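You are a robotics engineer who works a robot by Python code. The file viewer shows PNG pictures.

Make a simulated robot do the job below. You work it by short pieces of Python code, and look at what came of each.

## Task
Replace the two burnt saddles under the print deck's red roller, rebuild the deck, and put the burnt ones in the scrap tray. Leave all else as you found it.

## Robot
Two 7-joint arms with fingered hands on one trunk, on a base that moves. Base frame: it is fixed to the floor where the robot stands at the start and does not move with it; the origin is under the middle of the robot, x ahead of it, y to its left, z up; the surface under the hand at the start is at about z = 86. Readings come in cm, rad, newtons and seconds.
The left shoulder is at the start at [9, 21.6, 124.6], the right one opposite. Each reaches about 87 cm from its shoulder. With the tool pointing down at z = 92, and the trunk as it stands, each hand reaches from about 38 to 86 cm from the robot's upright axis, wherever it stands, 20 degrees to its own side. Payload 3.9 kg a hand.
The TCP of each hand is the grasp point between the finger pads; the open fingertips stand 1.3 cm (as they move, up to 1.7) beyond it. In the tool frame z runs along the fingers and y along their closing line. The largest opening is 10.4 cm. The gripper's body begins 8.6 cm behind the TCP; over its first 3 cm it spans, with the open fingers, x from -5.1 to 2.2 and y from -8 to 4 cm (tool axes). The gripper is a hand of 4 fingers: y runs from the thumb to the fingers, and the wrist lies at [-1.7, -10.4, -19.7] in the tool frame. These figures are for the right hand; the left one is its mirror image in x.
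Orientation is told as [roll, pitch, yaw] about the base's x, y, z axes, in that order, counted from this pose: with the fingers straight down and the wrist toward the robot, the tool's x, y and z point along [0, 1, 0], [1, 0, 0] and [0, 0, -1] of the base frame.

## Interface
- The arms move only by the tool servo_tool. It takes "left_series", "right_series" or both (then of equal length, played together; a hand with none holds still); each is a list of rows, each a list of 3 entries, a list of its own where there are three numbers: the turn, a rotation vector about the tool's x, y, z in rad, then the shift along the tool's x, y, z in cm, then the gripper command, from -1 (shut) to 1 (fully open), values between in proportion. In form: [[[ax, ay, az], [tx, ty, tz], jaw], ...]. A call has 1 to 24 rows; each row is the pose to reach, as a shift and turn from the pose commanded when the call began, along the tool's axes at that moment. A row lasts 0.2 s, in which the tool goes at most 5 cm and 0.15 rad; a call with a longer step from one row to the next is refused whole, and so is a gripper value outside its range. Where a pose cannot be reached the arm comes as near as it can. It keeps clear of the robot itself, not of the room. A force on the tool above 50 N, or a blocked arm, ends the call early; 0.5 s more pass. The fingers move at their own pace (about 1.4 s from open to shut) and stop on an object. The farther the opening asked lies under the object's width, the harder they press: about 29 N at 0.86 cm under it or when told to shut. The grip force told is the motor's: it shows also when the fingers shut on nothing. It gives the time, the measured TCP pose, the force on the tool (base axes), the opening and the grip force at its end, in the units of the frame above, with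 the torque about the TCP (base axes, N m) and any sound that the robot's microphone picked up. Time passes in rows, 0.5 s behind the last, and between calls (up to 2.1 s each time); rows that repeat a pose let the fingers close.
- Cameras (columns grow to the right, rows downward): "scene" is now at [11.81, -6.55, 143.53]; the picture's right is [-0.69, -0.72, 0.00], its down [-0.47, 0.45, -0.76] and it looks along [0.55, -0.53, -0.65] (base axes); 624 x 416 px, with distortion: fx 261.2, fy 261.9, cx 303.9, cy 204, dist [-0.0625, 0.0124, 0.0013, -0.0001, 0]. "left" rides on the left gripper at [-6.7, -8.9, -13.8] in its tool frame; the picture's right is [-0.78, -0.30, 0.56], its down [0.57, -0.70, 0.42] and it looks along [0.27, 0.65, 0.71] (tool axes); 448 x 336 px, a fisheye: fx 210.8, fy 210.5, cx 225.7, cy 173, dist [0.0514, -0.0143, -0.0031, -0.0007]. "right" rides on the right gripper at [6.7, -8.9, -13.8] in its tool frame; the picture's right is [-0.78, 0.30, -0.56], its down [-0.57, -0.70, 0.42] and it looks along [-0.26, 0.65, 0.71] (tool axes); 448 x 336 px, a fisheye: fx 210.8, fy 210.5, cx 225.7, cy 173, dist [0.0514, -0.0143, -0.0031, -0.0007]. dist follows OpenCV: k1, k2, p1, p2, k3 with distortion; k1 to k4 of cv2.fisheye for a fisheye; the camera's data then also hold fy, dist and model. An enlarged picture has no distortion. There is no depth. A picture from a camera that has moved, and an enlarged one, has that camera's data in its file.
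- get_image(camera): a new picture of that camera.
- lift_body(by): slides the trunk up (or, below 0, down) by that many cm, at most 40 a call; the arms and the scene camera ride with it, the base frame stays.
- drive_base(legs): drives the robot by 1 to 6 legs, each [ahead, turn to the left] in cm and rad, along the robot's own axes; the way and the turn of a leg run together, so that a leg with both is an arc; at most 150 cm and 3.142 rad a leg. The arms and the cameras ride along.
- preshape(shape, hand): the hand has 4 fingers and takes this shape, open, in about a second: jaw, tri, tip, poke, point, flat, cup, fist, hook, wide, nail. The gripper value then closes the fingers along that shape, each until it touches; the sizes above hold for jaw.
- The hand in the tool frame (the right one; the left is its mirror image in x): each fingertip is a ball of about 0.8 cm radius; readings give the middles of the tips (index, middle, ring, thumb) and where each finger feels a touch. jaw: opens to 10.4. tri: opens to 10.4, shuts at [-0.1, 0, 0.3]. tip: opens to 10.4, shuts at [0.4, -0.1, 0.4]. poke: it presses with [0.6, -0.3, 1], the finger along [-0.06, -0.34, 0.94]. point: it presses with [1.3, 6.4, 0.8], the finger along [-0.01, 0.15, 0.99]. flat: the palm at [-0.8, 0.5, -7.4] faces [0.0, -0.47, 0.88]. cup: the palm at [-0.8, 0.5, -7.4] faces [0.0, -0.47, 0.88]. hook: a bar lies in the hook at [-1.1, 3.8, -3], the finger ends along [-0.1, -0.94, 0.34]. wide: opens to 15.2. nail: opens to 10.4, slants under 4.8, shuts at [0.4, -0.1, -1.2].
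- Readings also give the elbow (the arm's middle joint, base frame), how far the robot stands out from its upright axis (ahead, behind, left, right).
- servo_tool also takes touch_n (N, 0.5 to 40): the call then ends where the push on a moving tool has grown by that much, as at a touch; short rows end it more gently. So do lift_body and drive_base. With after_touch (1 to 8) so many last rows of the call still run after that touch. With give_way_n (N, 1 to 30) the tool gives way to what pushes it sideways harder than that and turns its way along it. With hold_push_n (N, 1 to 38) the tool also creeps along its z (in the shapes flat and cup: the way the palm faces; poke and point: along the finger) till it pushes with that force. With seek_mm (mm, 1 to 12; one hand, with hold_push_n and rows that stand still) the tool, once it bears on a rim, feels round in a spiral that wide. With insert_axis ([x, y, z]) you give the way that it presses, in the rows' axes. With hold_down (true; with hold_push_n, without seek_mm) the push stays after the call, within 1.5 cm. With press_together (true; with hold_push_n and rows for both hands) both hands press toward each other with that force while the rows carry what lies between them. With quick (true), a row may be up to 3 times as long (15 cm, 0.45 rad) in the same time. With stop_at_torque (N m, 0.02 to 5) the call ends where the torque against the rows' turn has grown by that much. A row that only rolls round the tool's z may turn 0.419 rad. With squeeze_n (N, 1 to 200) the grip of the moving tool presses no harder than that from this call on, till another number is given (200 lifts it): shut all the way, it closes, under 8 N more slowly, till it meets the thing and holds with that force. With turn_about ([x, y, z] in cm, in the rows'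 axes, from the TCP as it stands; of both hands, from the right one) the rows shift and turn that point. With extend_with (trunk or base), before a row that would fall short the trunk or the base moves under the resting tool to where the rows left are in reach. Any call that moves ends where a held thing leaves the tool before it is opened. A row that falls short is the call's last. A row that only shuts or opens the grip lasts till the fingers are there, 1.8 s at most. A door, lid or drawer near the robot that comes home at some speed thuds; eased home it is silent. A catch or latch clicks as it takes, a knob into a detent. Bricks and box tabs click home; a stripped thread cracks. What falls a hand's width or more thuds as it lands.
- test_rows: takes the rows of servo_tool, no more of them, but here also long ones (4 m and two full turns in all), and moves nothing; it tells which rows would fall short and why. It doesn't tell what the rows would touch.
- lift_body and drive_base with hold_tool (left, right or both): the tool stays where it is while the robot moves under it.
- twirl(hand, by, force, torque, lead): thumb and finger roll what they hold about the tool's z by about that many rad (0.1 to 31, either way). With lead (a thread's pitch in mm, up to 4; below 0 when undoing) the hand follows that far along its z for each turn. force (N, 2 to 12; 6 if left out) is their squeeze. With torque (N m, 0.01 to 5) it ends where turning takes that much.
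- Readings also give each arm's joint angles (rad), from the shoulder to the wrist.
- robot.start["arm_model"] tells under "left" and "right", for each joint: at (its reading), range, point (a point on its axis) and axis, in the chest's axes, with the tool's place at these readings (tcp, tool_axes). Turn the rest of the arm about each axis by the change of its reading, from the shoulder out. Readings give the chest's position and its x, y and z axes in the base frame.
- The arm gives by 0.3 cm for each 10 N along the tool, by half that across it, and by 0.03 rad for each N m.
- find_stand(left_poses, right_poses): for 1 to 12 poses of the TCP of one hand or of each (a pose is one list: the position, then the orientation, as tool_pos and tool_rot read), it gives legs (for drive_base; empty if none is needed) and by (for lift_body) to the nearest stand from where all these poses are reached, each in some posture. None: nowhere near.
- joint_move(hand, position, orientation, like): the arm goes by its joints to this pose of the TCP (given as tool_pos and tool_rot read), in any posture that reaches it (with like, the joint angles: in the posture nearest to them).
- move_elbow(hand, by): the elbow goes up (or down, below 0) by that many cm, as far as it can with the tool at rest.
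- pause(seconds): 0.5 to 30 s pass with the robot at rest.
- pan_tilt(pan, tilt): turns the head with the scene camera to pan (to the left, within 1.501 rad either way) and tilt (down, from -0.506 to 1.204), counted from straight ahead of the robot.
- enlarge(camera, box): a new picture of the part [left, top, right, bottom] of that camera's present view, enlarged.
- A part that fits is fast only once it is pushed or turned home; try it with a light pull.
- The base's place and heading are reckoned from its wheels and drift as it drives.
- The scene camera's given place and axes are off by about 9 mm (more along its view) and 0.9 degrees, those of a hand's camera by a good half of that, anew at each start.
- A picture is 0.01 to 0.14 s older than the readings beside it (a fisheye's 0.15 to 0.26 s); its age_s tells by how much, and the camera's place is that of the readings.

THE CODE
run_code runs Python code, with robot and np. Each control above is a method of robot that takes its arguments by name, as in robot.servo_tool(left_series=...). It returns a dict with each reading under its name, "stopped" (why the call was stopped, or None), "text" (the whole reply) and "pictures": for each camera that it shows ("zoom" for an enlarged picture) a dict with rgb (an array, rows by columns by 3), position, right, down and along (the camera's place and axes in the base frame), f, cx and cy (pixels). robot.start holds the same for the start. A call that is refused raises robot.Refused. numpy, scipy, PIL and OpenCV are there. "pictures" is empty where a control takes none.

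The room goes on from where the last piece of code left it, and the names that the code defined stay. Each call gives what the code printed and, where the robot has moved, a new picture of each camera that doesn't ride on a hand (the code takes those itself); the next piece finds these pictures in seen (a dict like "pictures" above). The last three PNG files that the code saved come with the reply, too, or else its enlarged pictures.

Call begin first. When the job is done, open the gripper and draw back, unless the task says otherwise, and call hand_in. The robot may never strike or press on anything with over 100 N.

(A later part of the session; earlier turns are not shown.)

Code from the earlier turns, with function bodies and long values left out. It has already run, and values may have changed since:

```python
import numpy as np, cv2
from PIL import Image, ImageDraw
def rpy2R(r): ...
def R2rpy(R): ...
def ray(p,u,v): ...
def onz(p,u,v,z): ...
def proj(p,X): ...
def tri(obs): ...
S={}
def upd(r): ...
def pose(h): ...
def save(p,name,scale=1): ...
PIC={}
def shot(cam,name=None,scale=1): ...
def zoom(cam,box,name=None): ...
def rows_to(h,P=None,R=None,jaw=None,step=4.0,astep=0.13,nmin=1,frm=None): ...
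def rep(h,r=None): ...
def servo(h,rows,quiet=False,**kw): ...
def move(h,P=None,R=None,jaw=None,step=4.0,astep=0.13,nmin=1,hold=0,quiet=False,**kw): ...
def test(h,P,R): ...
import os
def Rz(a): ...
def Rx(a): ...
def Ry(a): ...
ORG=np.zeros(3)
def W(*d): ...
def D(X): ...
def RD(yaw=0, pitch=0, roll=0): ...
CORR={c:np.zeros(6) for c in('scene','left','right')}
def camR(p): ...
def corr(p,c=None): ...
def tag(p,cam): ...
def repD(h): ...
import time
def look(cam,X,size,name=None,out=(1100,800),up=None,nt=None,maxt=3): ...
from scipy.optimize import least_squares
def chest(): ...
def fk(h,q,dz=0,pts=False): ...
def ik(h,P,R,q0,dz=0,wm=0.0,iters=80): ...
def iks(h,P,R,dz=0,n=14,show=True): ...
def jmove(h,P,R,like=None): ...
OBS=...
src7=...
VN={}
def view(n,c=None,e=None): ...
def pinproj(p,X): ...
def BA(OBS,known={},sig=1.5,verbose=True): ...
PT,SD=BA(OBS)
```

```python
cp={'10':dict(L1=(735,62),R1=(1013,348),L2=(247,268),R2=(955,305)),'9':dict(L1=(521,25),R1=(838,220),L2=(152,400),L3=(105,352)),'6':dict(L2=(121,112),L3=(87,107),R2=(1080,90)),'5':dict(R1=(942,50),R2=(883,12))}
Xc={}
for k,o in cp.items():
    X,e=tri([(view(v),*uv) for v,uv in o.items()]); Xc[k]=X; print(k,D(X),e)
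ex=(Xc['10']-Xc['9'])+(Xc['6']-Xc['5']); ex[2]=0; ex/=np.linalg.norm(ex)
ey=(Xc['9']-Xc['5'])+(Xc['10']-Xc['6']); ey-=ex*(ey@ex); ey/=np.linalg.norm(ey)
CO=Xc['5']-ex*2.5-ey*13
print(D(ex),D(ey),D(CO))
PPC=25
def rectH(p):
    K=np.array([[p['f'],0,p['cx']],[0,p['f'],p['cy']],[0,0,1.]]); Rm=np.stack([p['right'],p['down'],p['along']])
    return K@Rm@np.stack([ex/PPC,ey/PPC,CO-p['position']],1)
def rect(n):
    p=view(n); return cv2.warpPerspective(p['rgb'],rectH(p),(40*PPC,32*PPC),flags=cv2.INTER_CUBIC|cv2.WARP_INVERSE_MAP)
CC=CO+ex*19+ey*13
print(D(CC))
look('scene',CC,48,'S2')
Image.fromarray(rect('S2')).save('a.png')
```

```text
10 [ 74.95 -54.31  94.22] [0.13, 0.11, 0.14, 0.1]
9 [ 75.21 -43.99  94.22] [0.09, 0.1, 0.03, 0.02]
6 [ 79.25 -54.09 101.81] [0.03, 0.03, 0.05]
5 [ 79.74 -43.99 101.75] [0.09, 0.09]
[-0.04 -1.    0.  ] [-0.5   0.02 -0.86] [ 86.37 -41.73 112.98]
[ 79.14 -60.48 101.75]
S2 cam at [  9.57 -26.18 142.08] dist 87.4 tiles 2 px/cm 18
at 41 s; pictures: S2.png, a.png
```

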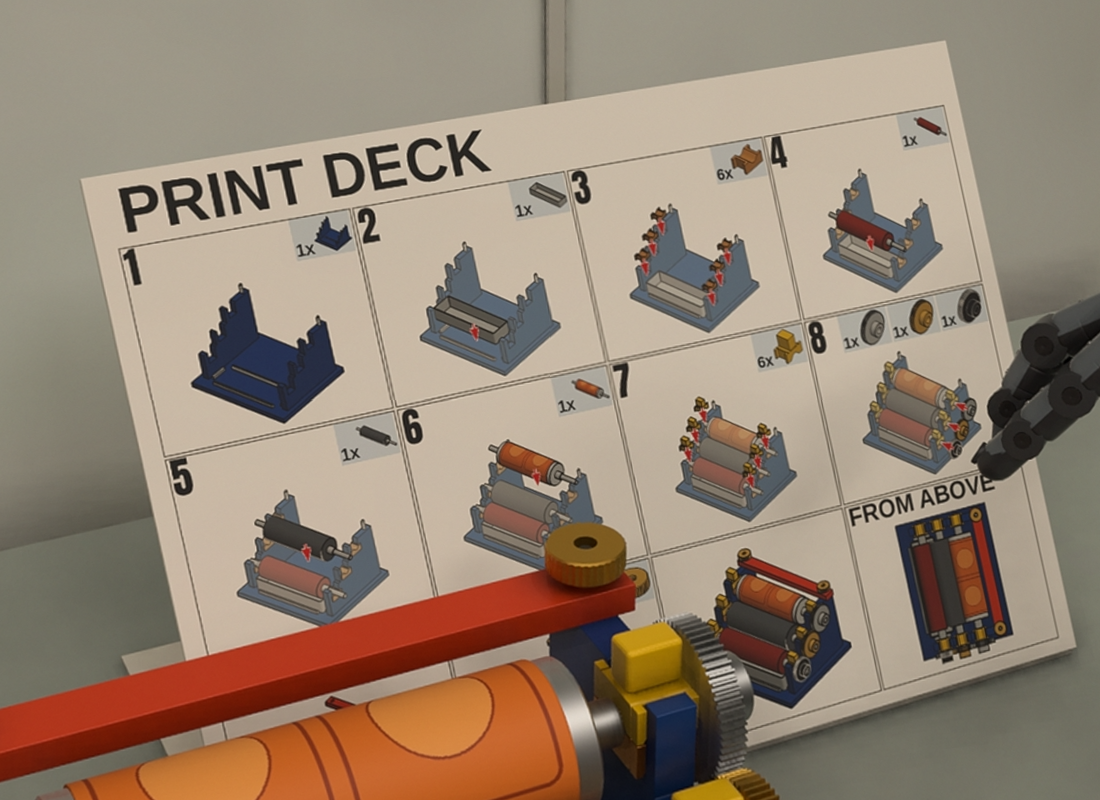

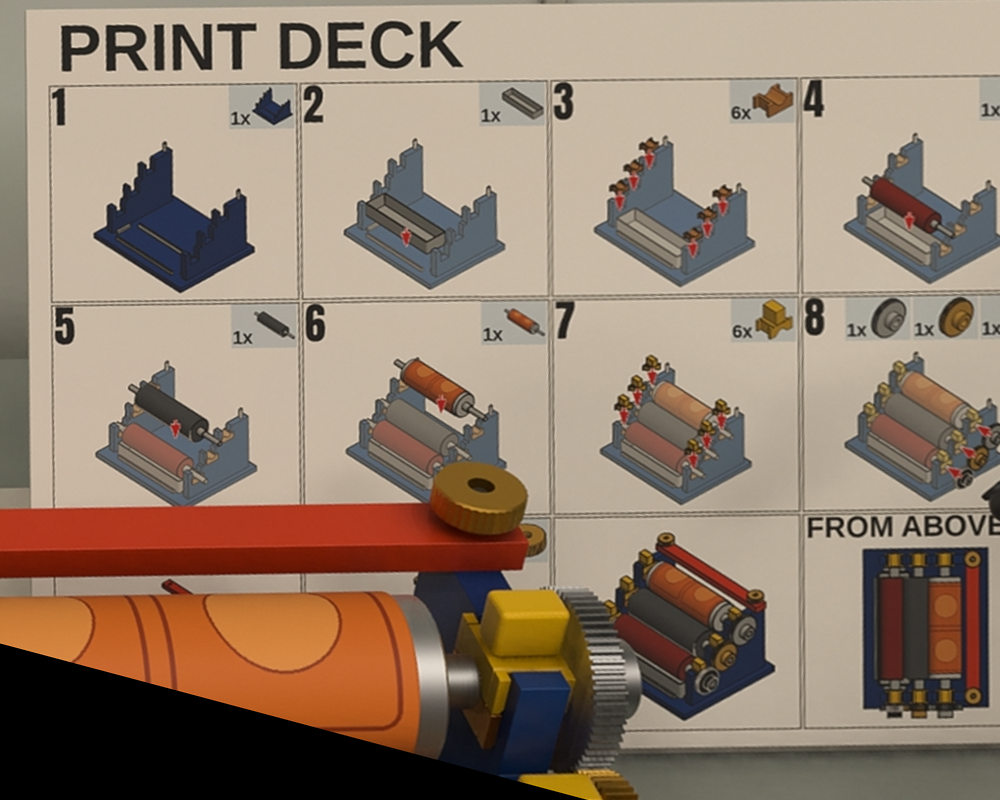

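```python
REF=cv2.cvtColor(rect('S2'),cv2.COLOR_RGB2GRAY).astype(np.float32); REFH=rectH(view('S2'))
mask=np.zeros(REF.shape,np.uint8); mask[30:440,50:965]=255; mask[440:480,50:400]=255; mask[440:500,570:940]=255; mask[520:715,690:965]=255
FP=cv2.goodFeaturesToTrack(REF,60,0.02,48,mask=mask,blockSize=21)[:,0].astype(int)
def match(n,hw=22,sr=30):
    Hh=rectH(view(n)); im=cv2.cvtColor(rect(n),cv2.COLOR_RGB2GRAY).astype(np.float32); o={}; dd=[]
    im=cv2.GaussianBlur(np.pad(im,60),(0,0),1.2); ref=cv2.GaussianBlur(REF,(0,0),1.2)
    for i,(x,y) in enumerate(FP):
        T=ref[y-hw:y+hw+1,x-hw:x+hw+1]; Wn=im[60+y-hw-sr:60+y+hw+sr+1,60+x-hw-sr:60+x+hw+sr+1]
        m=cv2.matchTemplate(Wn,T,cv2.TM_CCOEFF_NORMED); j,k=np.unravel_index(m.argmax(),m.shape)
        if m[j,k]<0.9 or not(0<j<2*sr and 0<k<2*sr): continue
        dx=k-sr+0.5*(m[j,k-1]-m[j,k+1])/(m[j,k-1]-2*m[j,k]+m[j,k+1]); dy=j-sr+0.5*(m[j-1,k]-m[j+1,k])/(m[j-1,k]-2*m[j,k]+m[j+1,k])
        dd.append((i,x,y,x+dx,y+dy))
    if len(dd)<5: return {}
    dd=np.array(dd); _,inl=cv2.findHomography(dd[:,1:3],dd[:,3:5],cv2.RANSAC,1.2)
    for row,ok in zip(dd,inl[:,0]):
        if ok: v=Hh@[row[3],row[4],1]; o['c%d'%row[0]]=(v[0]/v[2],v[1]/v[2])
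    return o
CARD={}
for n in ['S2','S1','L1','L2','L3','R1','R2']:
    CARD[n]=match(n); print(n,len(CARD[n]))
def calview(h,n,P,R):
    tx=test(h,P,R)
    if not tx.startswith('every'): print(n,tx[:200]); return
    move(h,P,R,quiet=True,hold=2); look(h,CC+[0,0,3],46,n,maxt=2); CARD[n]=match(n); print(n,len(CARD[n]),S['stopped'],S[h+'_joint angles'])
move('right',W(54,-72,116),RD(0.3),quiet=True)
calview('right','R3',W(56,-70,116),RD(0,-0.5,0))
calview('right','R4',W(56,-62,116),RD(-0.7,-0.3,0))
calview('right','R5',W(56,-64,116),RD(-0.3,-0.3,-0.5))
calview('right','R6',W(58,-66,116),RD(0.0,0.25,0))
calview('right','R7',W(58,-66,116),RD(0.0,-0.3,0.6))
calview('right','R8',W(56,-66,118),RD(-0.4,-0.9,0.0))
```

```text
S2 60
S1 10
L1 5
L2 20
L3 21
R1 6
R2 5
R3 cam at [ 41.54 -63.29 123.86] dist 42.3 tiles 2 px/cm 12
R3 55 None [-0.084, 2.534, -0.278, 1.984, 2.435, 0.147, 0.037]
R4 right hand would fall short: row 1, 2 (row 1: joint 2, 5 at its end (1 is at the shoulder); short by 3.5 cm and 0.314 rad; another posture of the arm reaches the last pose; with extend_with the robot 
R5 right hand would fall short: row 1 (row 1: joint 2 at its end (1 is at the shoulder); short by 5.9 cm and 0.489 rad; another posture of the arm reaches the last pose; with extend_with the robot looks 
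R6 cam at [ 52.77 -58.92 131.63] dist 37.7 tiles 2 px/cm 13
R6 45 None [-0.826, 2.566, 0.679, 1.257, 2.334, -1.042, 0.126]
R7 cam at [ 45.53 -66.43 128.44] dist 41.5 tiles 2 px/cm 18
R7 36 None [-0.829, 2.019, 0.78, 1.625, 2.475, -0.464, 0.119]
R8 cam at [ 41.62 -56.09 122.25] dist 41.6 tiles 2 px/cm 11
R8 49 None [-0.291, 1.421, 0.162, 2.14, -0.113, -0.689, 1.85]
at 51 s; pictures: scene, R6.png, R7.png, R8.png
```

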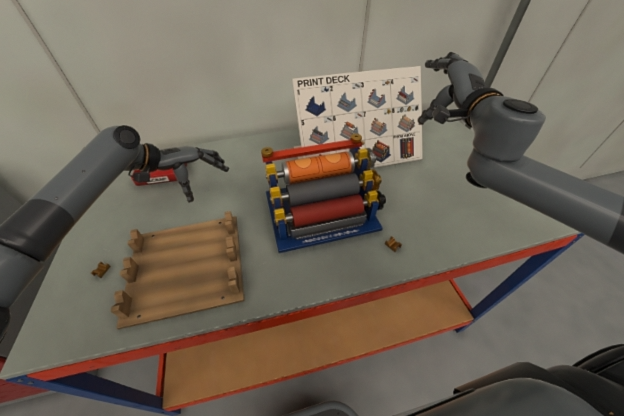

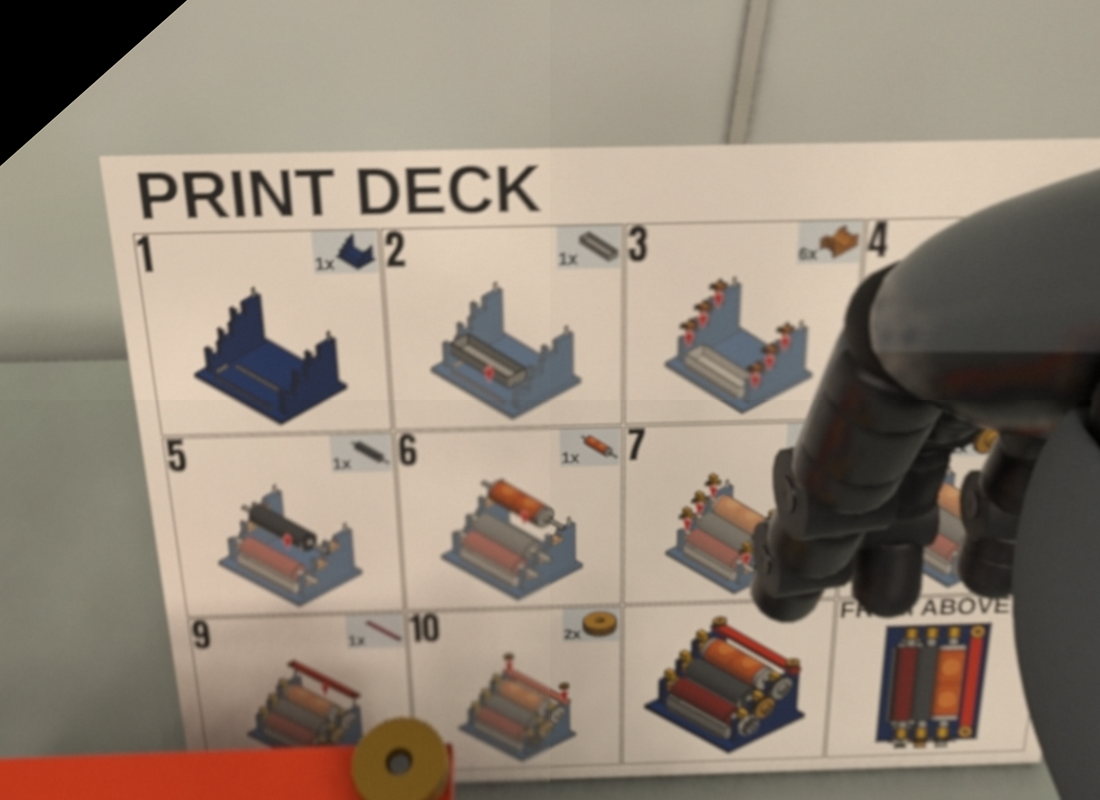

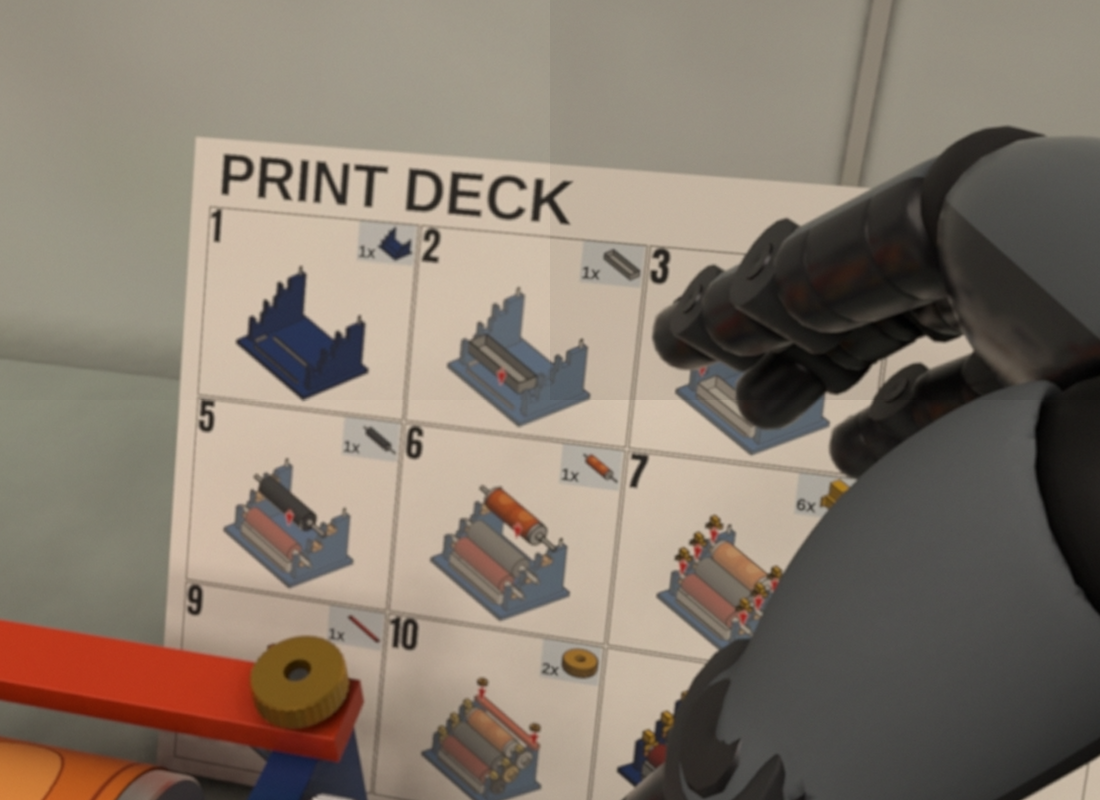

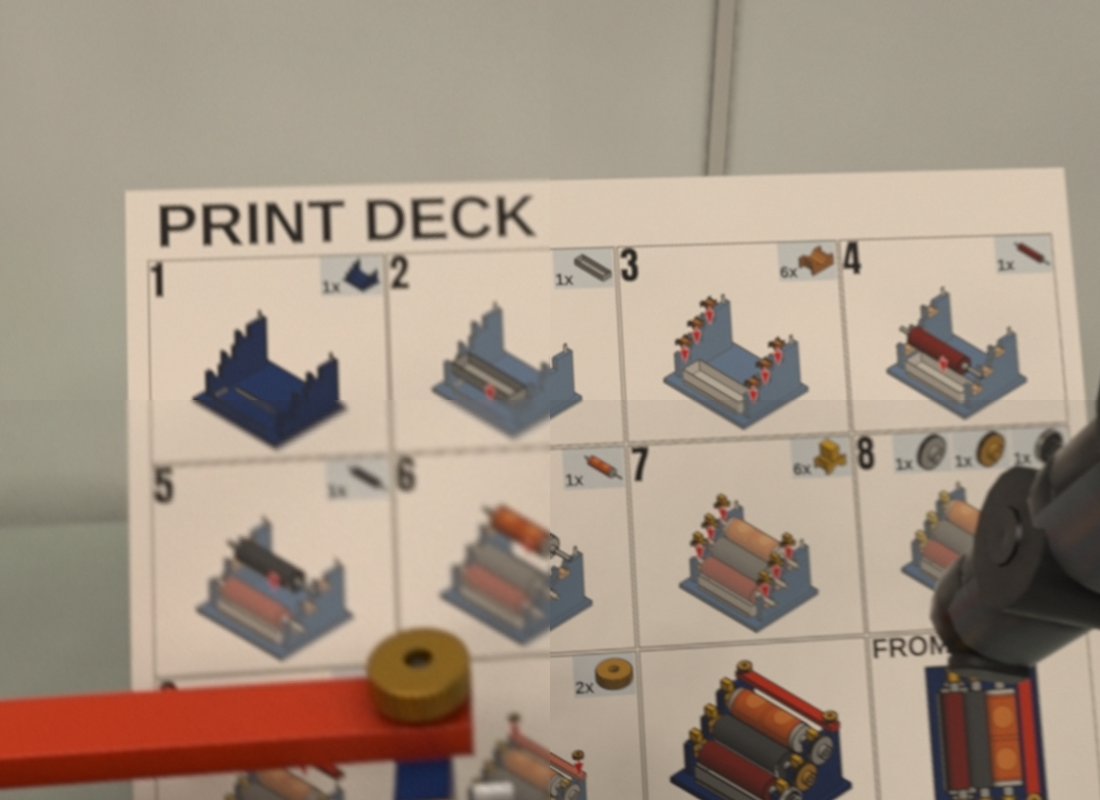

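```python
calview('right','R9',W(52,-72,116),RD(-0.7,-0.3,0))
print(test('right',W(42,-80,112),RD(-0.3,-0.2)))
move('right',W(42,-80,112),RD(-0.3,-0.2)); repD('right')
move('left',W(60,-14,116),RD(-0.9,0,-0.2))
calview('left','L4',W(60,-32,118),RD(-0.3,-0.3,0))
calview('left','L5',W(60,-34,118),RD(0.3,-0.5,0))
calview('left','L6',W(62,-32,118),RD(-0.3,0.2,0))
calview('left','L7',W(60,-32,118),RD(-0.3,-0.3,-0.7))
calview('left','L8',W(58,-34,120),RD(0.2,-0.9,0))
print(S['chest position'])
```

```text
R9 cam at [ 45.49 -60.98 128.55] dist 41.2 tiles 2 px/cm 11
R9 56 None [-0.442, 1.733, 0.517, 2.079, 0.967, -1.108, 1.421]
every row is in reach
right fingertips at the last pose, as now bent (base frame): [[28.3, -89.4, 112.8], [27.2, -91.4, 112.6], [25.9, -93.4, 112.9], [17.6, -84.4, 110.7]]
right t 53.7 pos [22.7, -87.43, 111.93] rot [0.062, -0.192, -0.541] F [-0.3, -0.1, 0.0] w 10.37 gf 0.1 stop None
right D [ 42.03 -79.95 111.93] joints [-0.635, 1.264, 0.848, 2.098, 1.19, -1.087, 0.499] elbow [ -5.03 -74.33 117.46]
left t 55.4 pos [55.24, -27.45, 116.07] rot [-0.121, -0.153, -1.119] F [-0.7, -0.6, -0.2] w 10.37 gf 0.1 stop None
L4 cam at [ 46.25 -35.67 128.41] dist 47.5 tiles 2 px/cm 9
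L4 56 None [1.456, 0.627, -1.086, 1.77, 0.726, -1.372, 1.107]
L5 cam at [ 48.22 -42.93 127.2 ] dist 42.0 tiles 2 px/cm 10
L5 41 None [1.487, 0.401, -1.203, 1.646, 0.391, -1.737, 1.737]
L6 cam at [ 55.04 -35.93 133.76] dist 45.0 tiles 2 px/cm 10
L6 60 None [1.587, 0.374, -0.901, 1.171, 1.175, -1.567, 0.754]
L7 cam at [ 46.24 -28.44 128.23] dist 51.6 tiles 2 px/cm 14
L7 58 None [0.962, 0.62, -0.78, 1.929, 0.421, -0.986, 1.408]
L8 cam at [ 42.58 -42.13 123.13] dist 44.8 tiles 2 px/cm 6
L8 42 None [1.23, 0.347, -1.162, 1.752, -0.274, -1.689, 1.606]
[-9.25, -22.88, 121.63]
at 65 s; pictures: scene, L6.png, L7.png, L8.png
```

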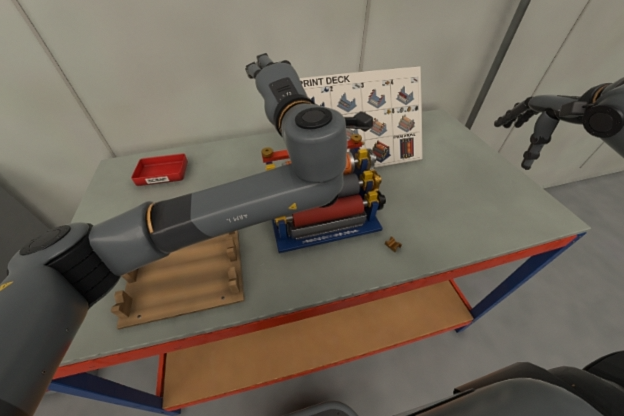

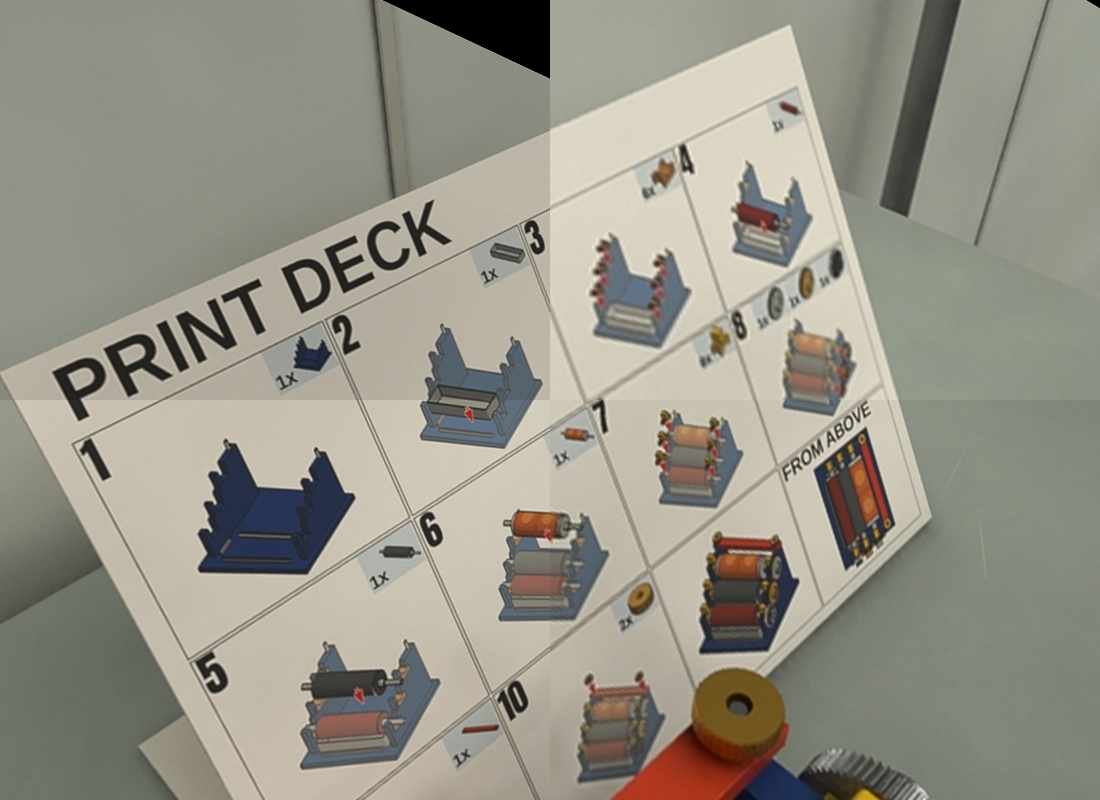

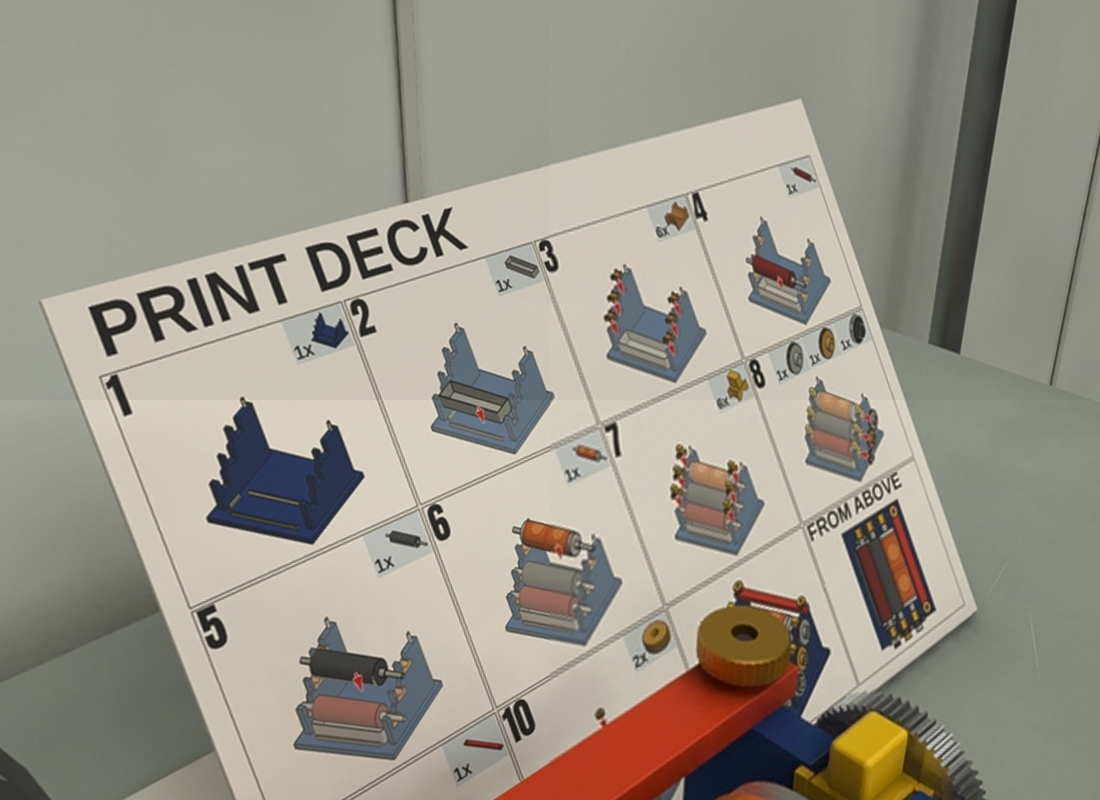

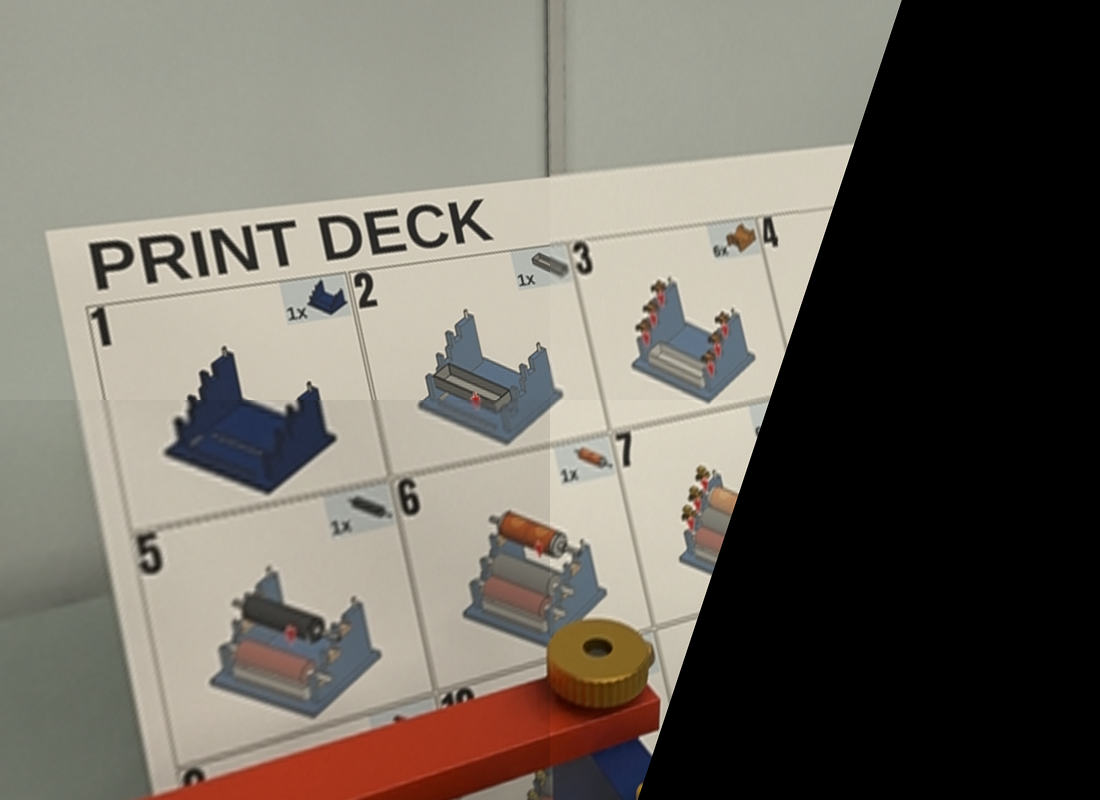

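```python
move('left',W(52,-2,116),RD(-0.3,-0.2,0)); repD('left')
for n,(pa,ti) in dict(S3=(-0.9,0.3),S4=(0.15,0.55),S5=(-0.45,0.75)).items():
    upd(robot.pan_tilt(pan=pa,tilt=ti)); upd(robot.pause(seconds=0.5)); look('scene',CC,48,n,maxt=2); CARD[n]=match(n); print(len(CARD[n]))
OBS['R6']=dict(NR=(399,761)); OBS['R7']=dict(NR=(297,670)); OBS['R8']=dict(NR=(418,658))
OBS['L6']=dict(NR=(739,704)); OBS['L7']=dict(NR=(744,632)); OBS['L8']=dict(NR=(597,647)); OBS['S2']=dict(NR=(585,543))
ALL={v:{**OBS.get(v,{}),**CARD.get(v,{})} for v in set(OBS)|set(CARD)}
ALL={v:ALL[v] for v in sorted(ALL)}
t0=time.time()
PT,SD=BA(ALL,sig=1.0)
print(time.time()-t0)
for n in PT:
    if n[0]!='c': print(n,D(PT[n]),SD[n])
for f in os.listdir('.'):
    if f.endswith('.png'): os.remove(f)
```

```text
left t 67.7 pos [50.11, -13.84, 115.88] rot [0.062, -0.187, -0.532] F [0.0, -0.1, -0.6] w 10.37 gf 0.0 stop None
left D [ 51.95  -2.05 115.88] joints [0.581, 1.297, -0.23, 2.295, 1.082, -1.321, 0.663] elbow [ 15.63  24.14 117.93]
S3 cam at [  8.04 -32.42 146.44] dist 88.5 tiles 2 px/cm 14
59
S4 cam at [ 10.92 -22.58 143.9 ] dist 88.7 tiles 2 px/cm 13
60
S5 cam at [  9.34 -27.93 142.02] dist 86.9 tiles 2 px/cm 20
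60
scene [-14.    -4.07  22.58] [-0.49  0.31 -0.05] sd [1.27 1.18 1.1 ] [0.08 0.09 0.1 ]
left [ 0.03 -4.    0.05] [-0.4  -0.37  0.01] sd [1.03 1.14 1.06] [0.06 0.06 0.06]
right [-5.36 -4.82 -1.39] [-0.18 -0.31  0.  ] sd [1.25 1.24 1.15] [0.07 0.07 0.06]
L1 rms 0.5 e [ 0.01 -1.15 -0.54] [-0.03  0.04  0.09] []
L2 rms 0.6 e [-0.01  0.9   0.56] [-0.01  0.01  0.12] []
L3 rms 0.3 e [-4.73  1.46  0.74] [ 0.04  0.   -0.03] []
L4 rms 0.2 e [ 0.61 -0.7  -0.27] [-0.1  -0.01 -0.03] []
L5 rms 0.2 e [-1.08 -0.35 -0.73] [-0.05  0.04 -0.  ] []
L6 rms 0.2 e [1.11 2.49 1.13] [ 0.14  0.04 -0.06] []
L7 rms 0.2 e [ 2.76 -1.35 -0.93] [-0.11 -0.08 -0.09] []
L8 rms 0.3 e [ 1.32 -1.55  0.04] [ 0.1  -0.06  0.01] []
R1 rms 0.4 e [-0.74 -1.78 -2.02] [-0.04 -0.02  0.07] []
R2 rms 0.4 e [0.09 1.26 0.95] [ 0.04  0.06 -0.13] []
R3 rms 0.2 e [-0.    0.18 -0.52] [ 0.02  0.02 -0.01] []
R6 rms 0.2 e [-0.37 -0.75  0.12] [-0.02 -0.01  0.03] []
R7 rms 0.2 e [0.41 0.63 0.65] [ 0.01 -0.03 -0.04] []
R8 rms 0.2 e [ 0.49 -0.18  0.29] [-0.   -0.02  0.02] []
R9 rms 0.1 e [-0.21  0.34  0.45] [-0.02 -0.02  0.06] []
S1 rms 0.6 e [ 0.57 -0.25 -0.91] [-0.03  0.02  0.02] []
S2 rms 0.2 e [0.23 0.45 0.48] [ 0.03 -0.03  0.03] []
S3 rms 0.2 e [-0.84 -1.44  0.12] [-0.04  0.02 -0.05] []
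S4 rms 0.1 e [-0.54  0.98  0.75] [0.04 0.02 0.01] []
S5 rms 0.2 e [0.27 0.17 0.07] [-0.01 -0.02 -0.01] []
cost 85.78155991447747
9.35423755645752
BBL [ 67.9  -29.02  87.52] [0.07 0.08 0.1 ]
BBR [ 67.33 -56.68  87.41] [0.13 0.08 0.16]
BFL [ 46.15 -28.39  87.39] [0.07 0.08 0.12]
BFR [ 45.43 -56.21  87.65] [0.06 0.07 0.1 ]
JL2 [ 55.8  -29.29  95.87] [0.06 0.09 0.1 ]
JL3 [ 60.4  -29.38  99.45] [0.06 0.09 0.08]
JR2 [ 55.01 -58.27  96.01] [0.08 0.07 0.11]
JR3 [ 59.58 -58.42  99.54] [0.08 0.07 0.09]
NL [ 65.24 -30.88 103.75] [0.05 0.06 0.07]
NR [ 64.59 -54.8  103.81] [0.05 0.05 0.07]
bLBt [ 66.46 -29.44 102.22] [0.06 0.09 0.08]
bLFb [ 64.12 -29.41 101.06] [0.06 0.07 0.07]
bLFt [ 64.14 -29.45 102.22] [0.06 0.07 0.07]
bRFb [ 63.43 -56.24 101.15] [0.07 0.06 0.07]
bRFt [ 63.38 -56.21 102.22] [0.06 0.06 0.07]
at 74 s; pictures: scene, 214_zoom.png, 215_zoom.png, 216_zoom.png
```

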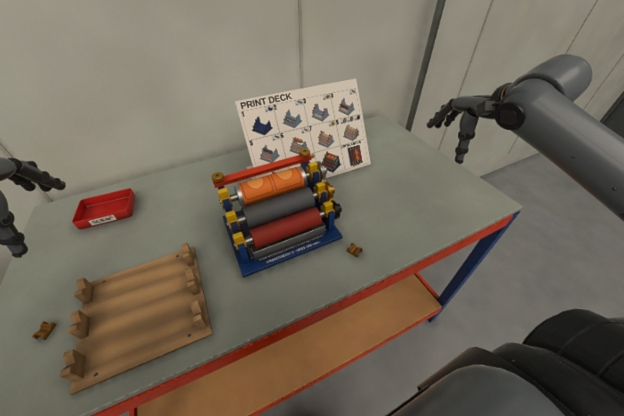

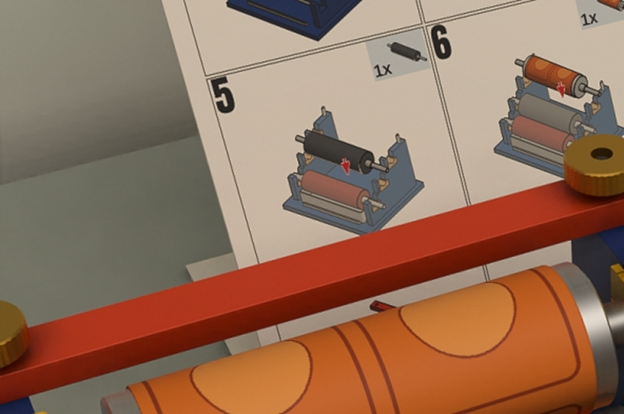

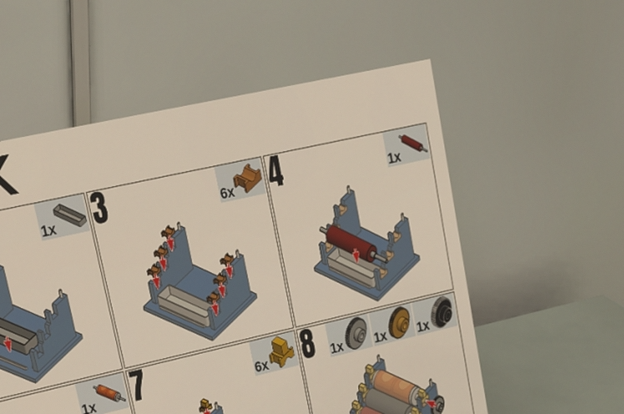

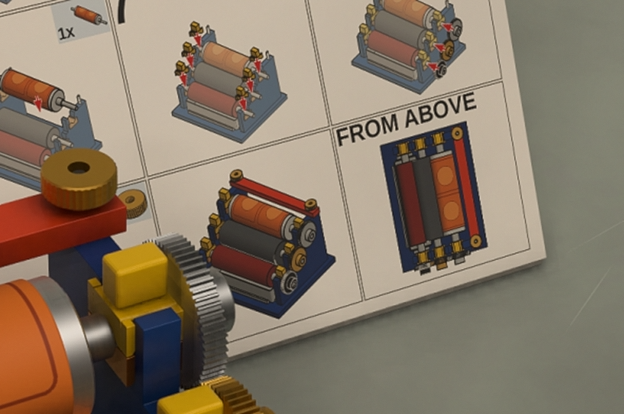

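```python
a=[np.arctan2(*(PT[l]-PT[r])[[1,0]])-np.pi/2 for l,r in [('NL','NR'),('JL2','JR2'),('JL3','JR3'),('BFL','BFR'),('bLFt','bRFt')]]; print(np.round(a,4).tolist())
TH=float(np.mean(a)); ORG=(PT['NL']+PT['NR'])/2; ORG[2]=0
def onD(p,u,v,ax,val):
    o,d=ray(p,u,v); o=D(o); d=d@Rz(TH); return o+d*(val-o[ax])/d[ax]
L3=view('L3'); R2=view('R2')
j1=onD(L3,768,637,1,D(PT['JL2'])[1]); j1r=onD(R2,426,659,1,D(PT['JR2'])[1]); print(j1,j1r)
ORG=W((j1[0]+j1r[0])/2,0,0); print(TH,ORG)
for n in PT:
    if n[0]!='c': print(n,D(PT[n]))
print('robot',D(S['chest position']))
def crop(n,box,scale=3,name='a',grid=True):
    im=Image.fromarray(PIC[n]['rgb']).crop(box).resize(((box[2]-box[0])*scale,(box[3]-box[1])*scale),Image.BICUBIC)
    im.save(name+'.png')
def ortho(n,ax,val,r1,r2,ppc=80,name='a',grid=1.0):
    # rectify view n on plane D[ax]=val ; r1=(left,right) r2=(top,bottom) on the other two axes
    p=view(n); a1,a2={0:(1,2),1:(0,2),2:(1,0)}[ax]
    w=int(abs(r1[1]-r1[0])*ppc); h=int(abs(r2[1]-r2[0])*ppc)
    O=np.zeros(3); O[ax]=val; O[a1]=r1[0]; O[a2]=r2[0]
    e1=np.zeros(3); e1[a1]=np.sign(r1[1]-r1[0])/ppc; e2=np.zeros(3); e2[a2]=np.sign(r2[1]-r2[0])/ppc
    K=np.array([[p['f'],0,p['cx']],[0,p['f'],p['cy']],[0,0,1.]]); Rm=np.stack([p['right'],p['down'],p['along']])
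    Hh=K@Rm@np.stack([Rz(TH)@e1,Rz(TH)@e2,W(O)-p['position']],1)
    im=Image.fromarray(cv2.warpPerspective(p['rgb'],Hh,(w,h),flags=cv2.INTER_CUBIC|cv2.WARP_INVERSE_MAP)); dr=ImageDraw.Draw(im,'RGBA')
    if grid:
        for g in np.arange(np.ceil(min(r1)/grid)*grid,max(r1),grid):
            x=abs(g-r1[0])*ppc; dr.line([x,0,x,h],fill=(255,255,255,70)); dr.text((x+2,2),'%g'%g,fill=(0,255,0,255))
        for g in np.arange(np.ceil(min(r2)/grid)*grid,max(r2),grid):
            y=abs(g-r2[0])*ppc; dr.line([0,y,w,y],fill=(255,255,255,70)); dr.text((2,y+2),'%g'%g,fill=(0,255,0,255))
    if name: im.save(name+'.png')
    return im
ortho('L3',1,13.05,(17,-4),(105,87),60,'a')
ortho('L1',2,96.0,(16,8),(5,-4),90,'b')
```

```text
[-0.2571, -0.2573, -0.2581, -0.256, -0.2583]
[-13.72  13.3   92.61] [-13.69 -15.7   92.71]
-0.25738112898622456 [ 40.19 -53.02   0.  ]
BBL [16.31 13.89 87.52]
BBR [ 16.49 -13.77  87.41]
BFL [-5.45 13.93 87.39]
BFR [ -5.41 -13.9   87.65]
JL2 [ 4.22 13.3  95.87]
JL3 [ 8.82 13.33 99.45]
JR2 [  4.23 -15.7   96.01]
JR3 [  8.8  -15.72  99.54]
NL [ 13.7   11.97 103.75]
NR [ 13.71 -11.97 103.81]
bLBt [ 14.88  13.44 102.22]
bLFb [ 12.55  13.4  101.06]
bLFt [ 12.56  13.36 102.22]
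bRFb [ 12.59 -13.44 101.15]
bRFt [ 12.53 -13.41 102.22]
robot [-55.37  16.64 121.79]
at 74 s; pictures: a.png, b.png
```

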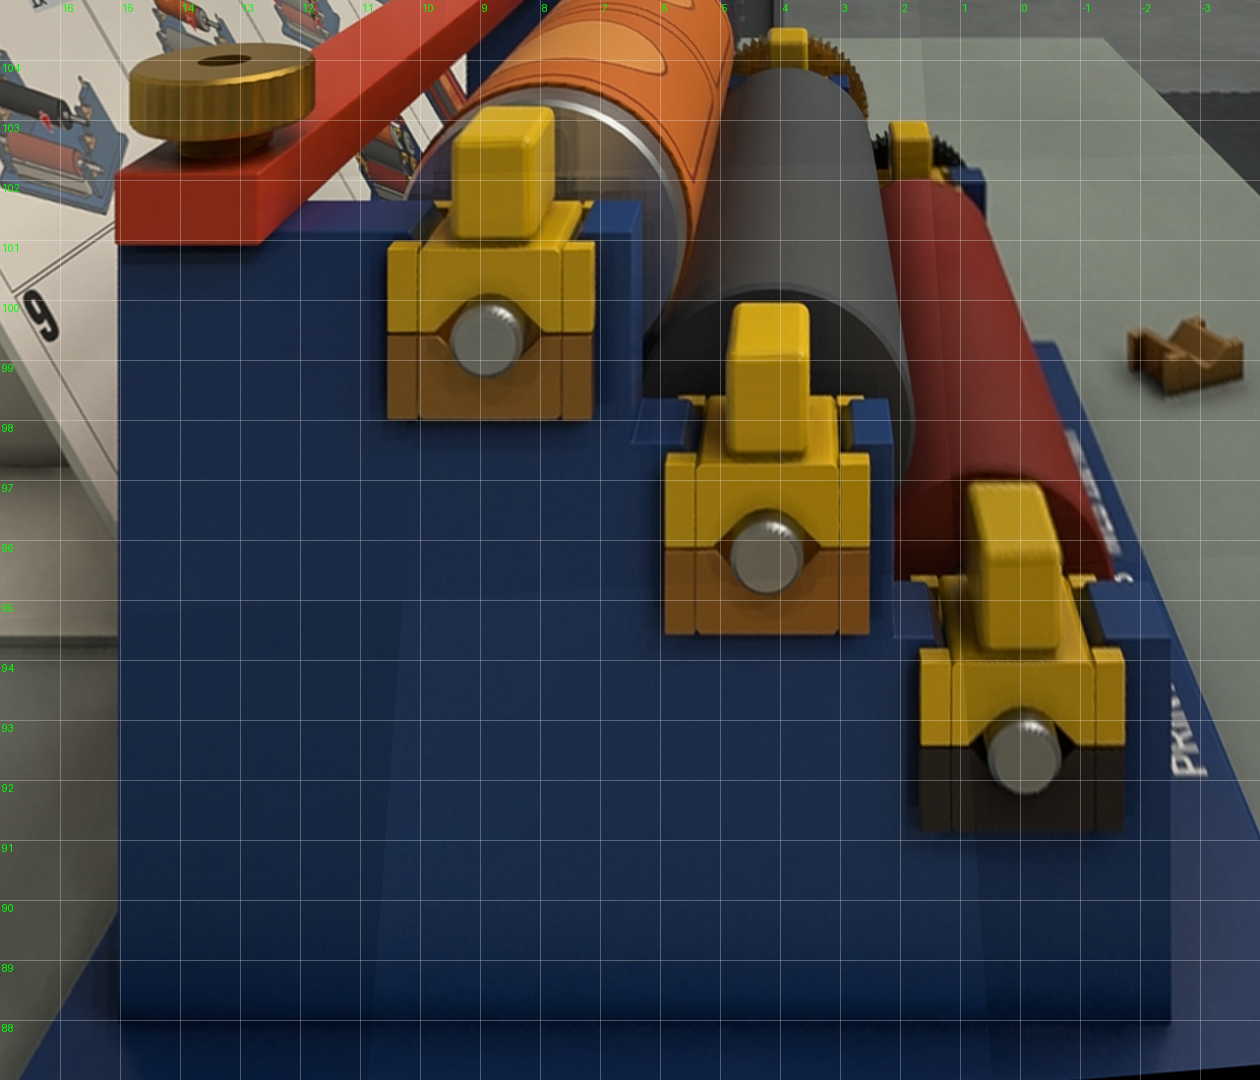

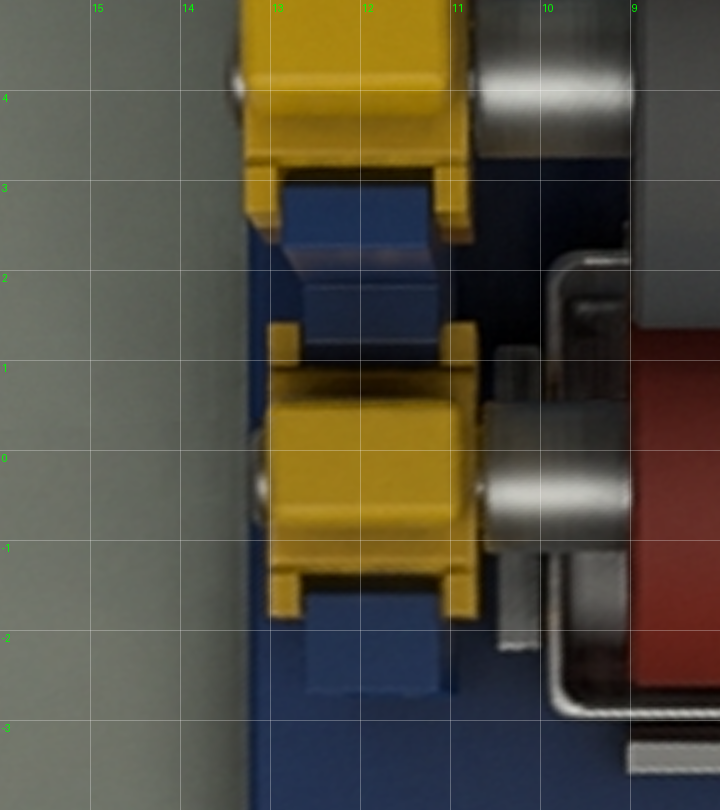

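```python
ortho('R2',1,-14.4,(-4,14),(105,89),60,'a')
ortho('L2',1,-13.3,(14,-4),(105,91),60,'b')
ortho('R1',1,-13.1,(-4,14),(105,89),60,'c')
```

```text
at 74 s; pictures: a.png, b.png, c.png
```

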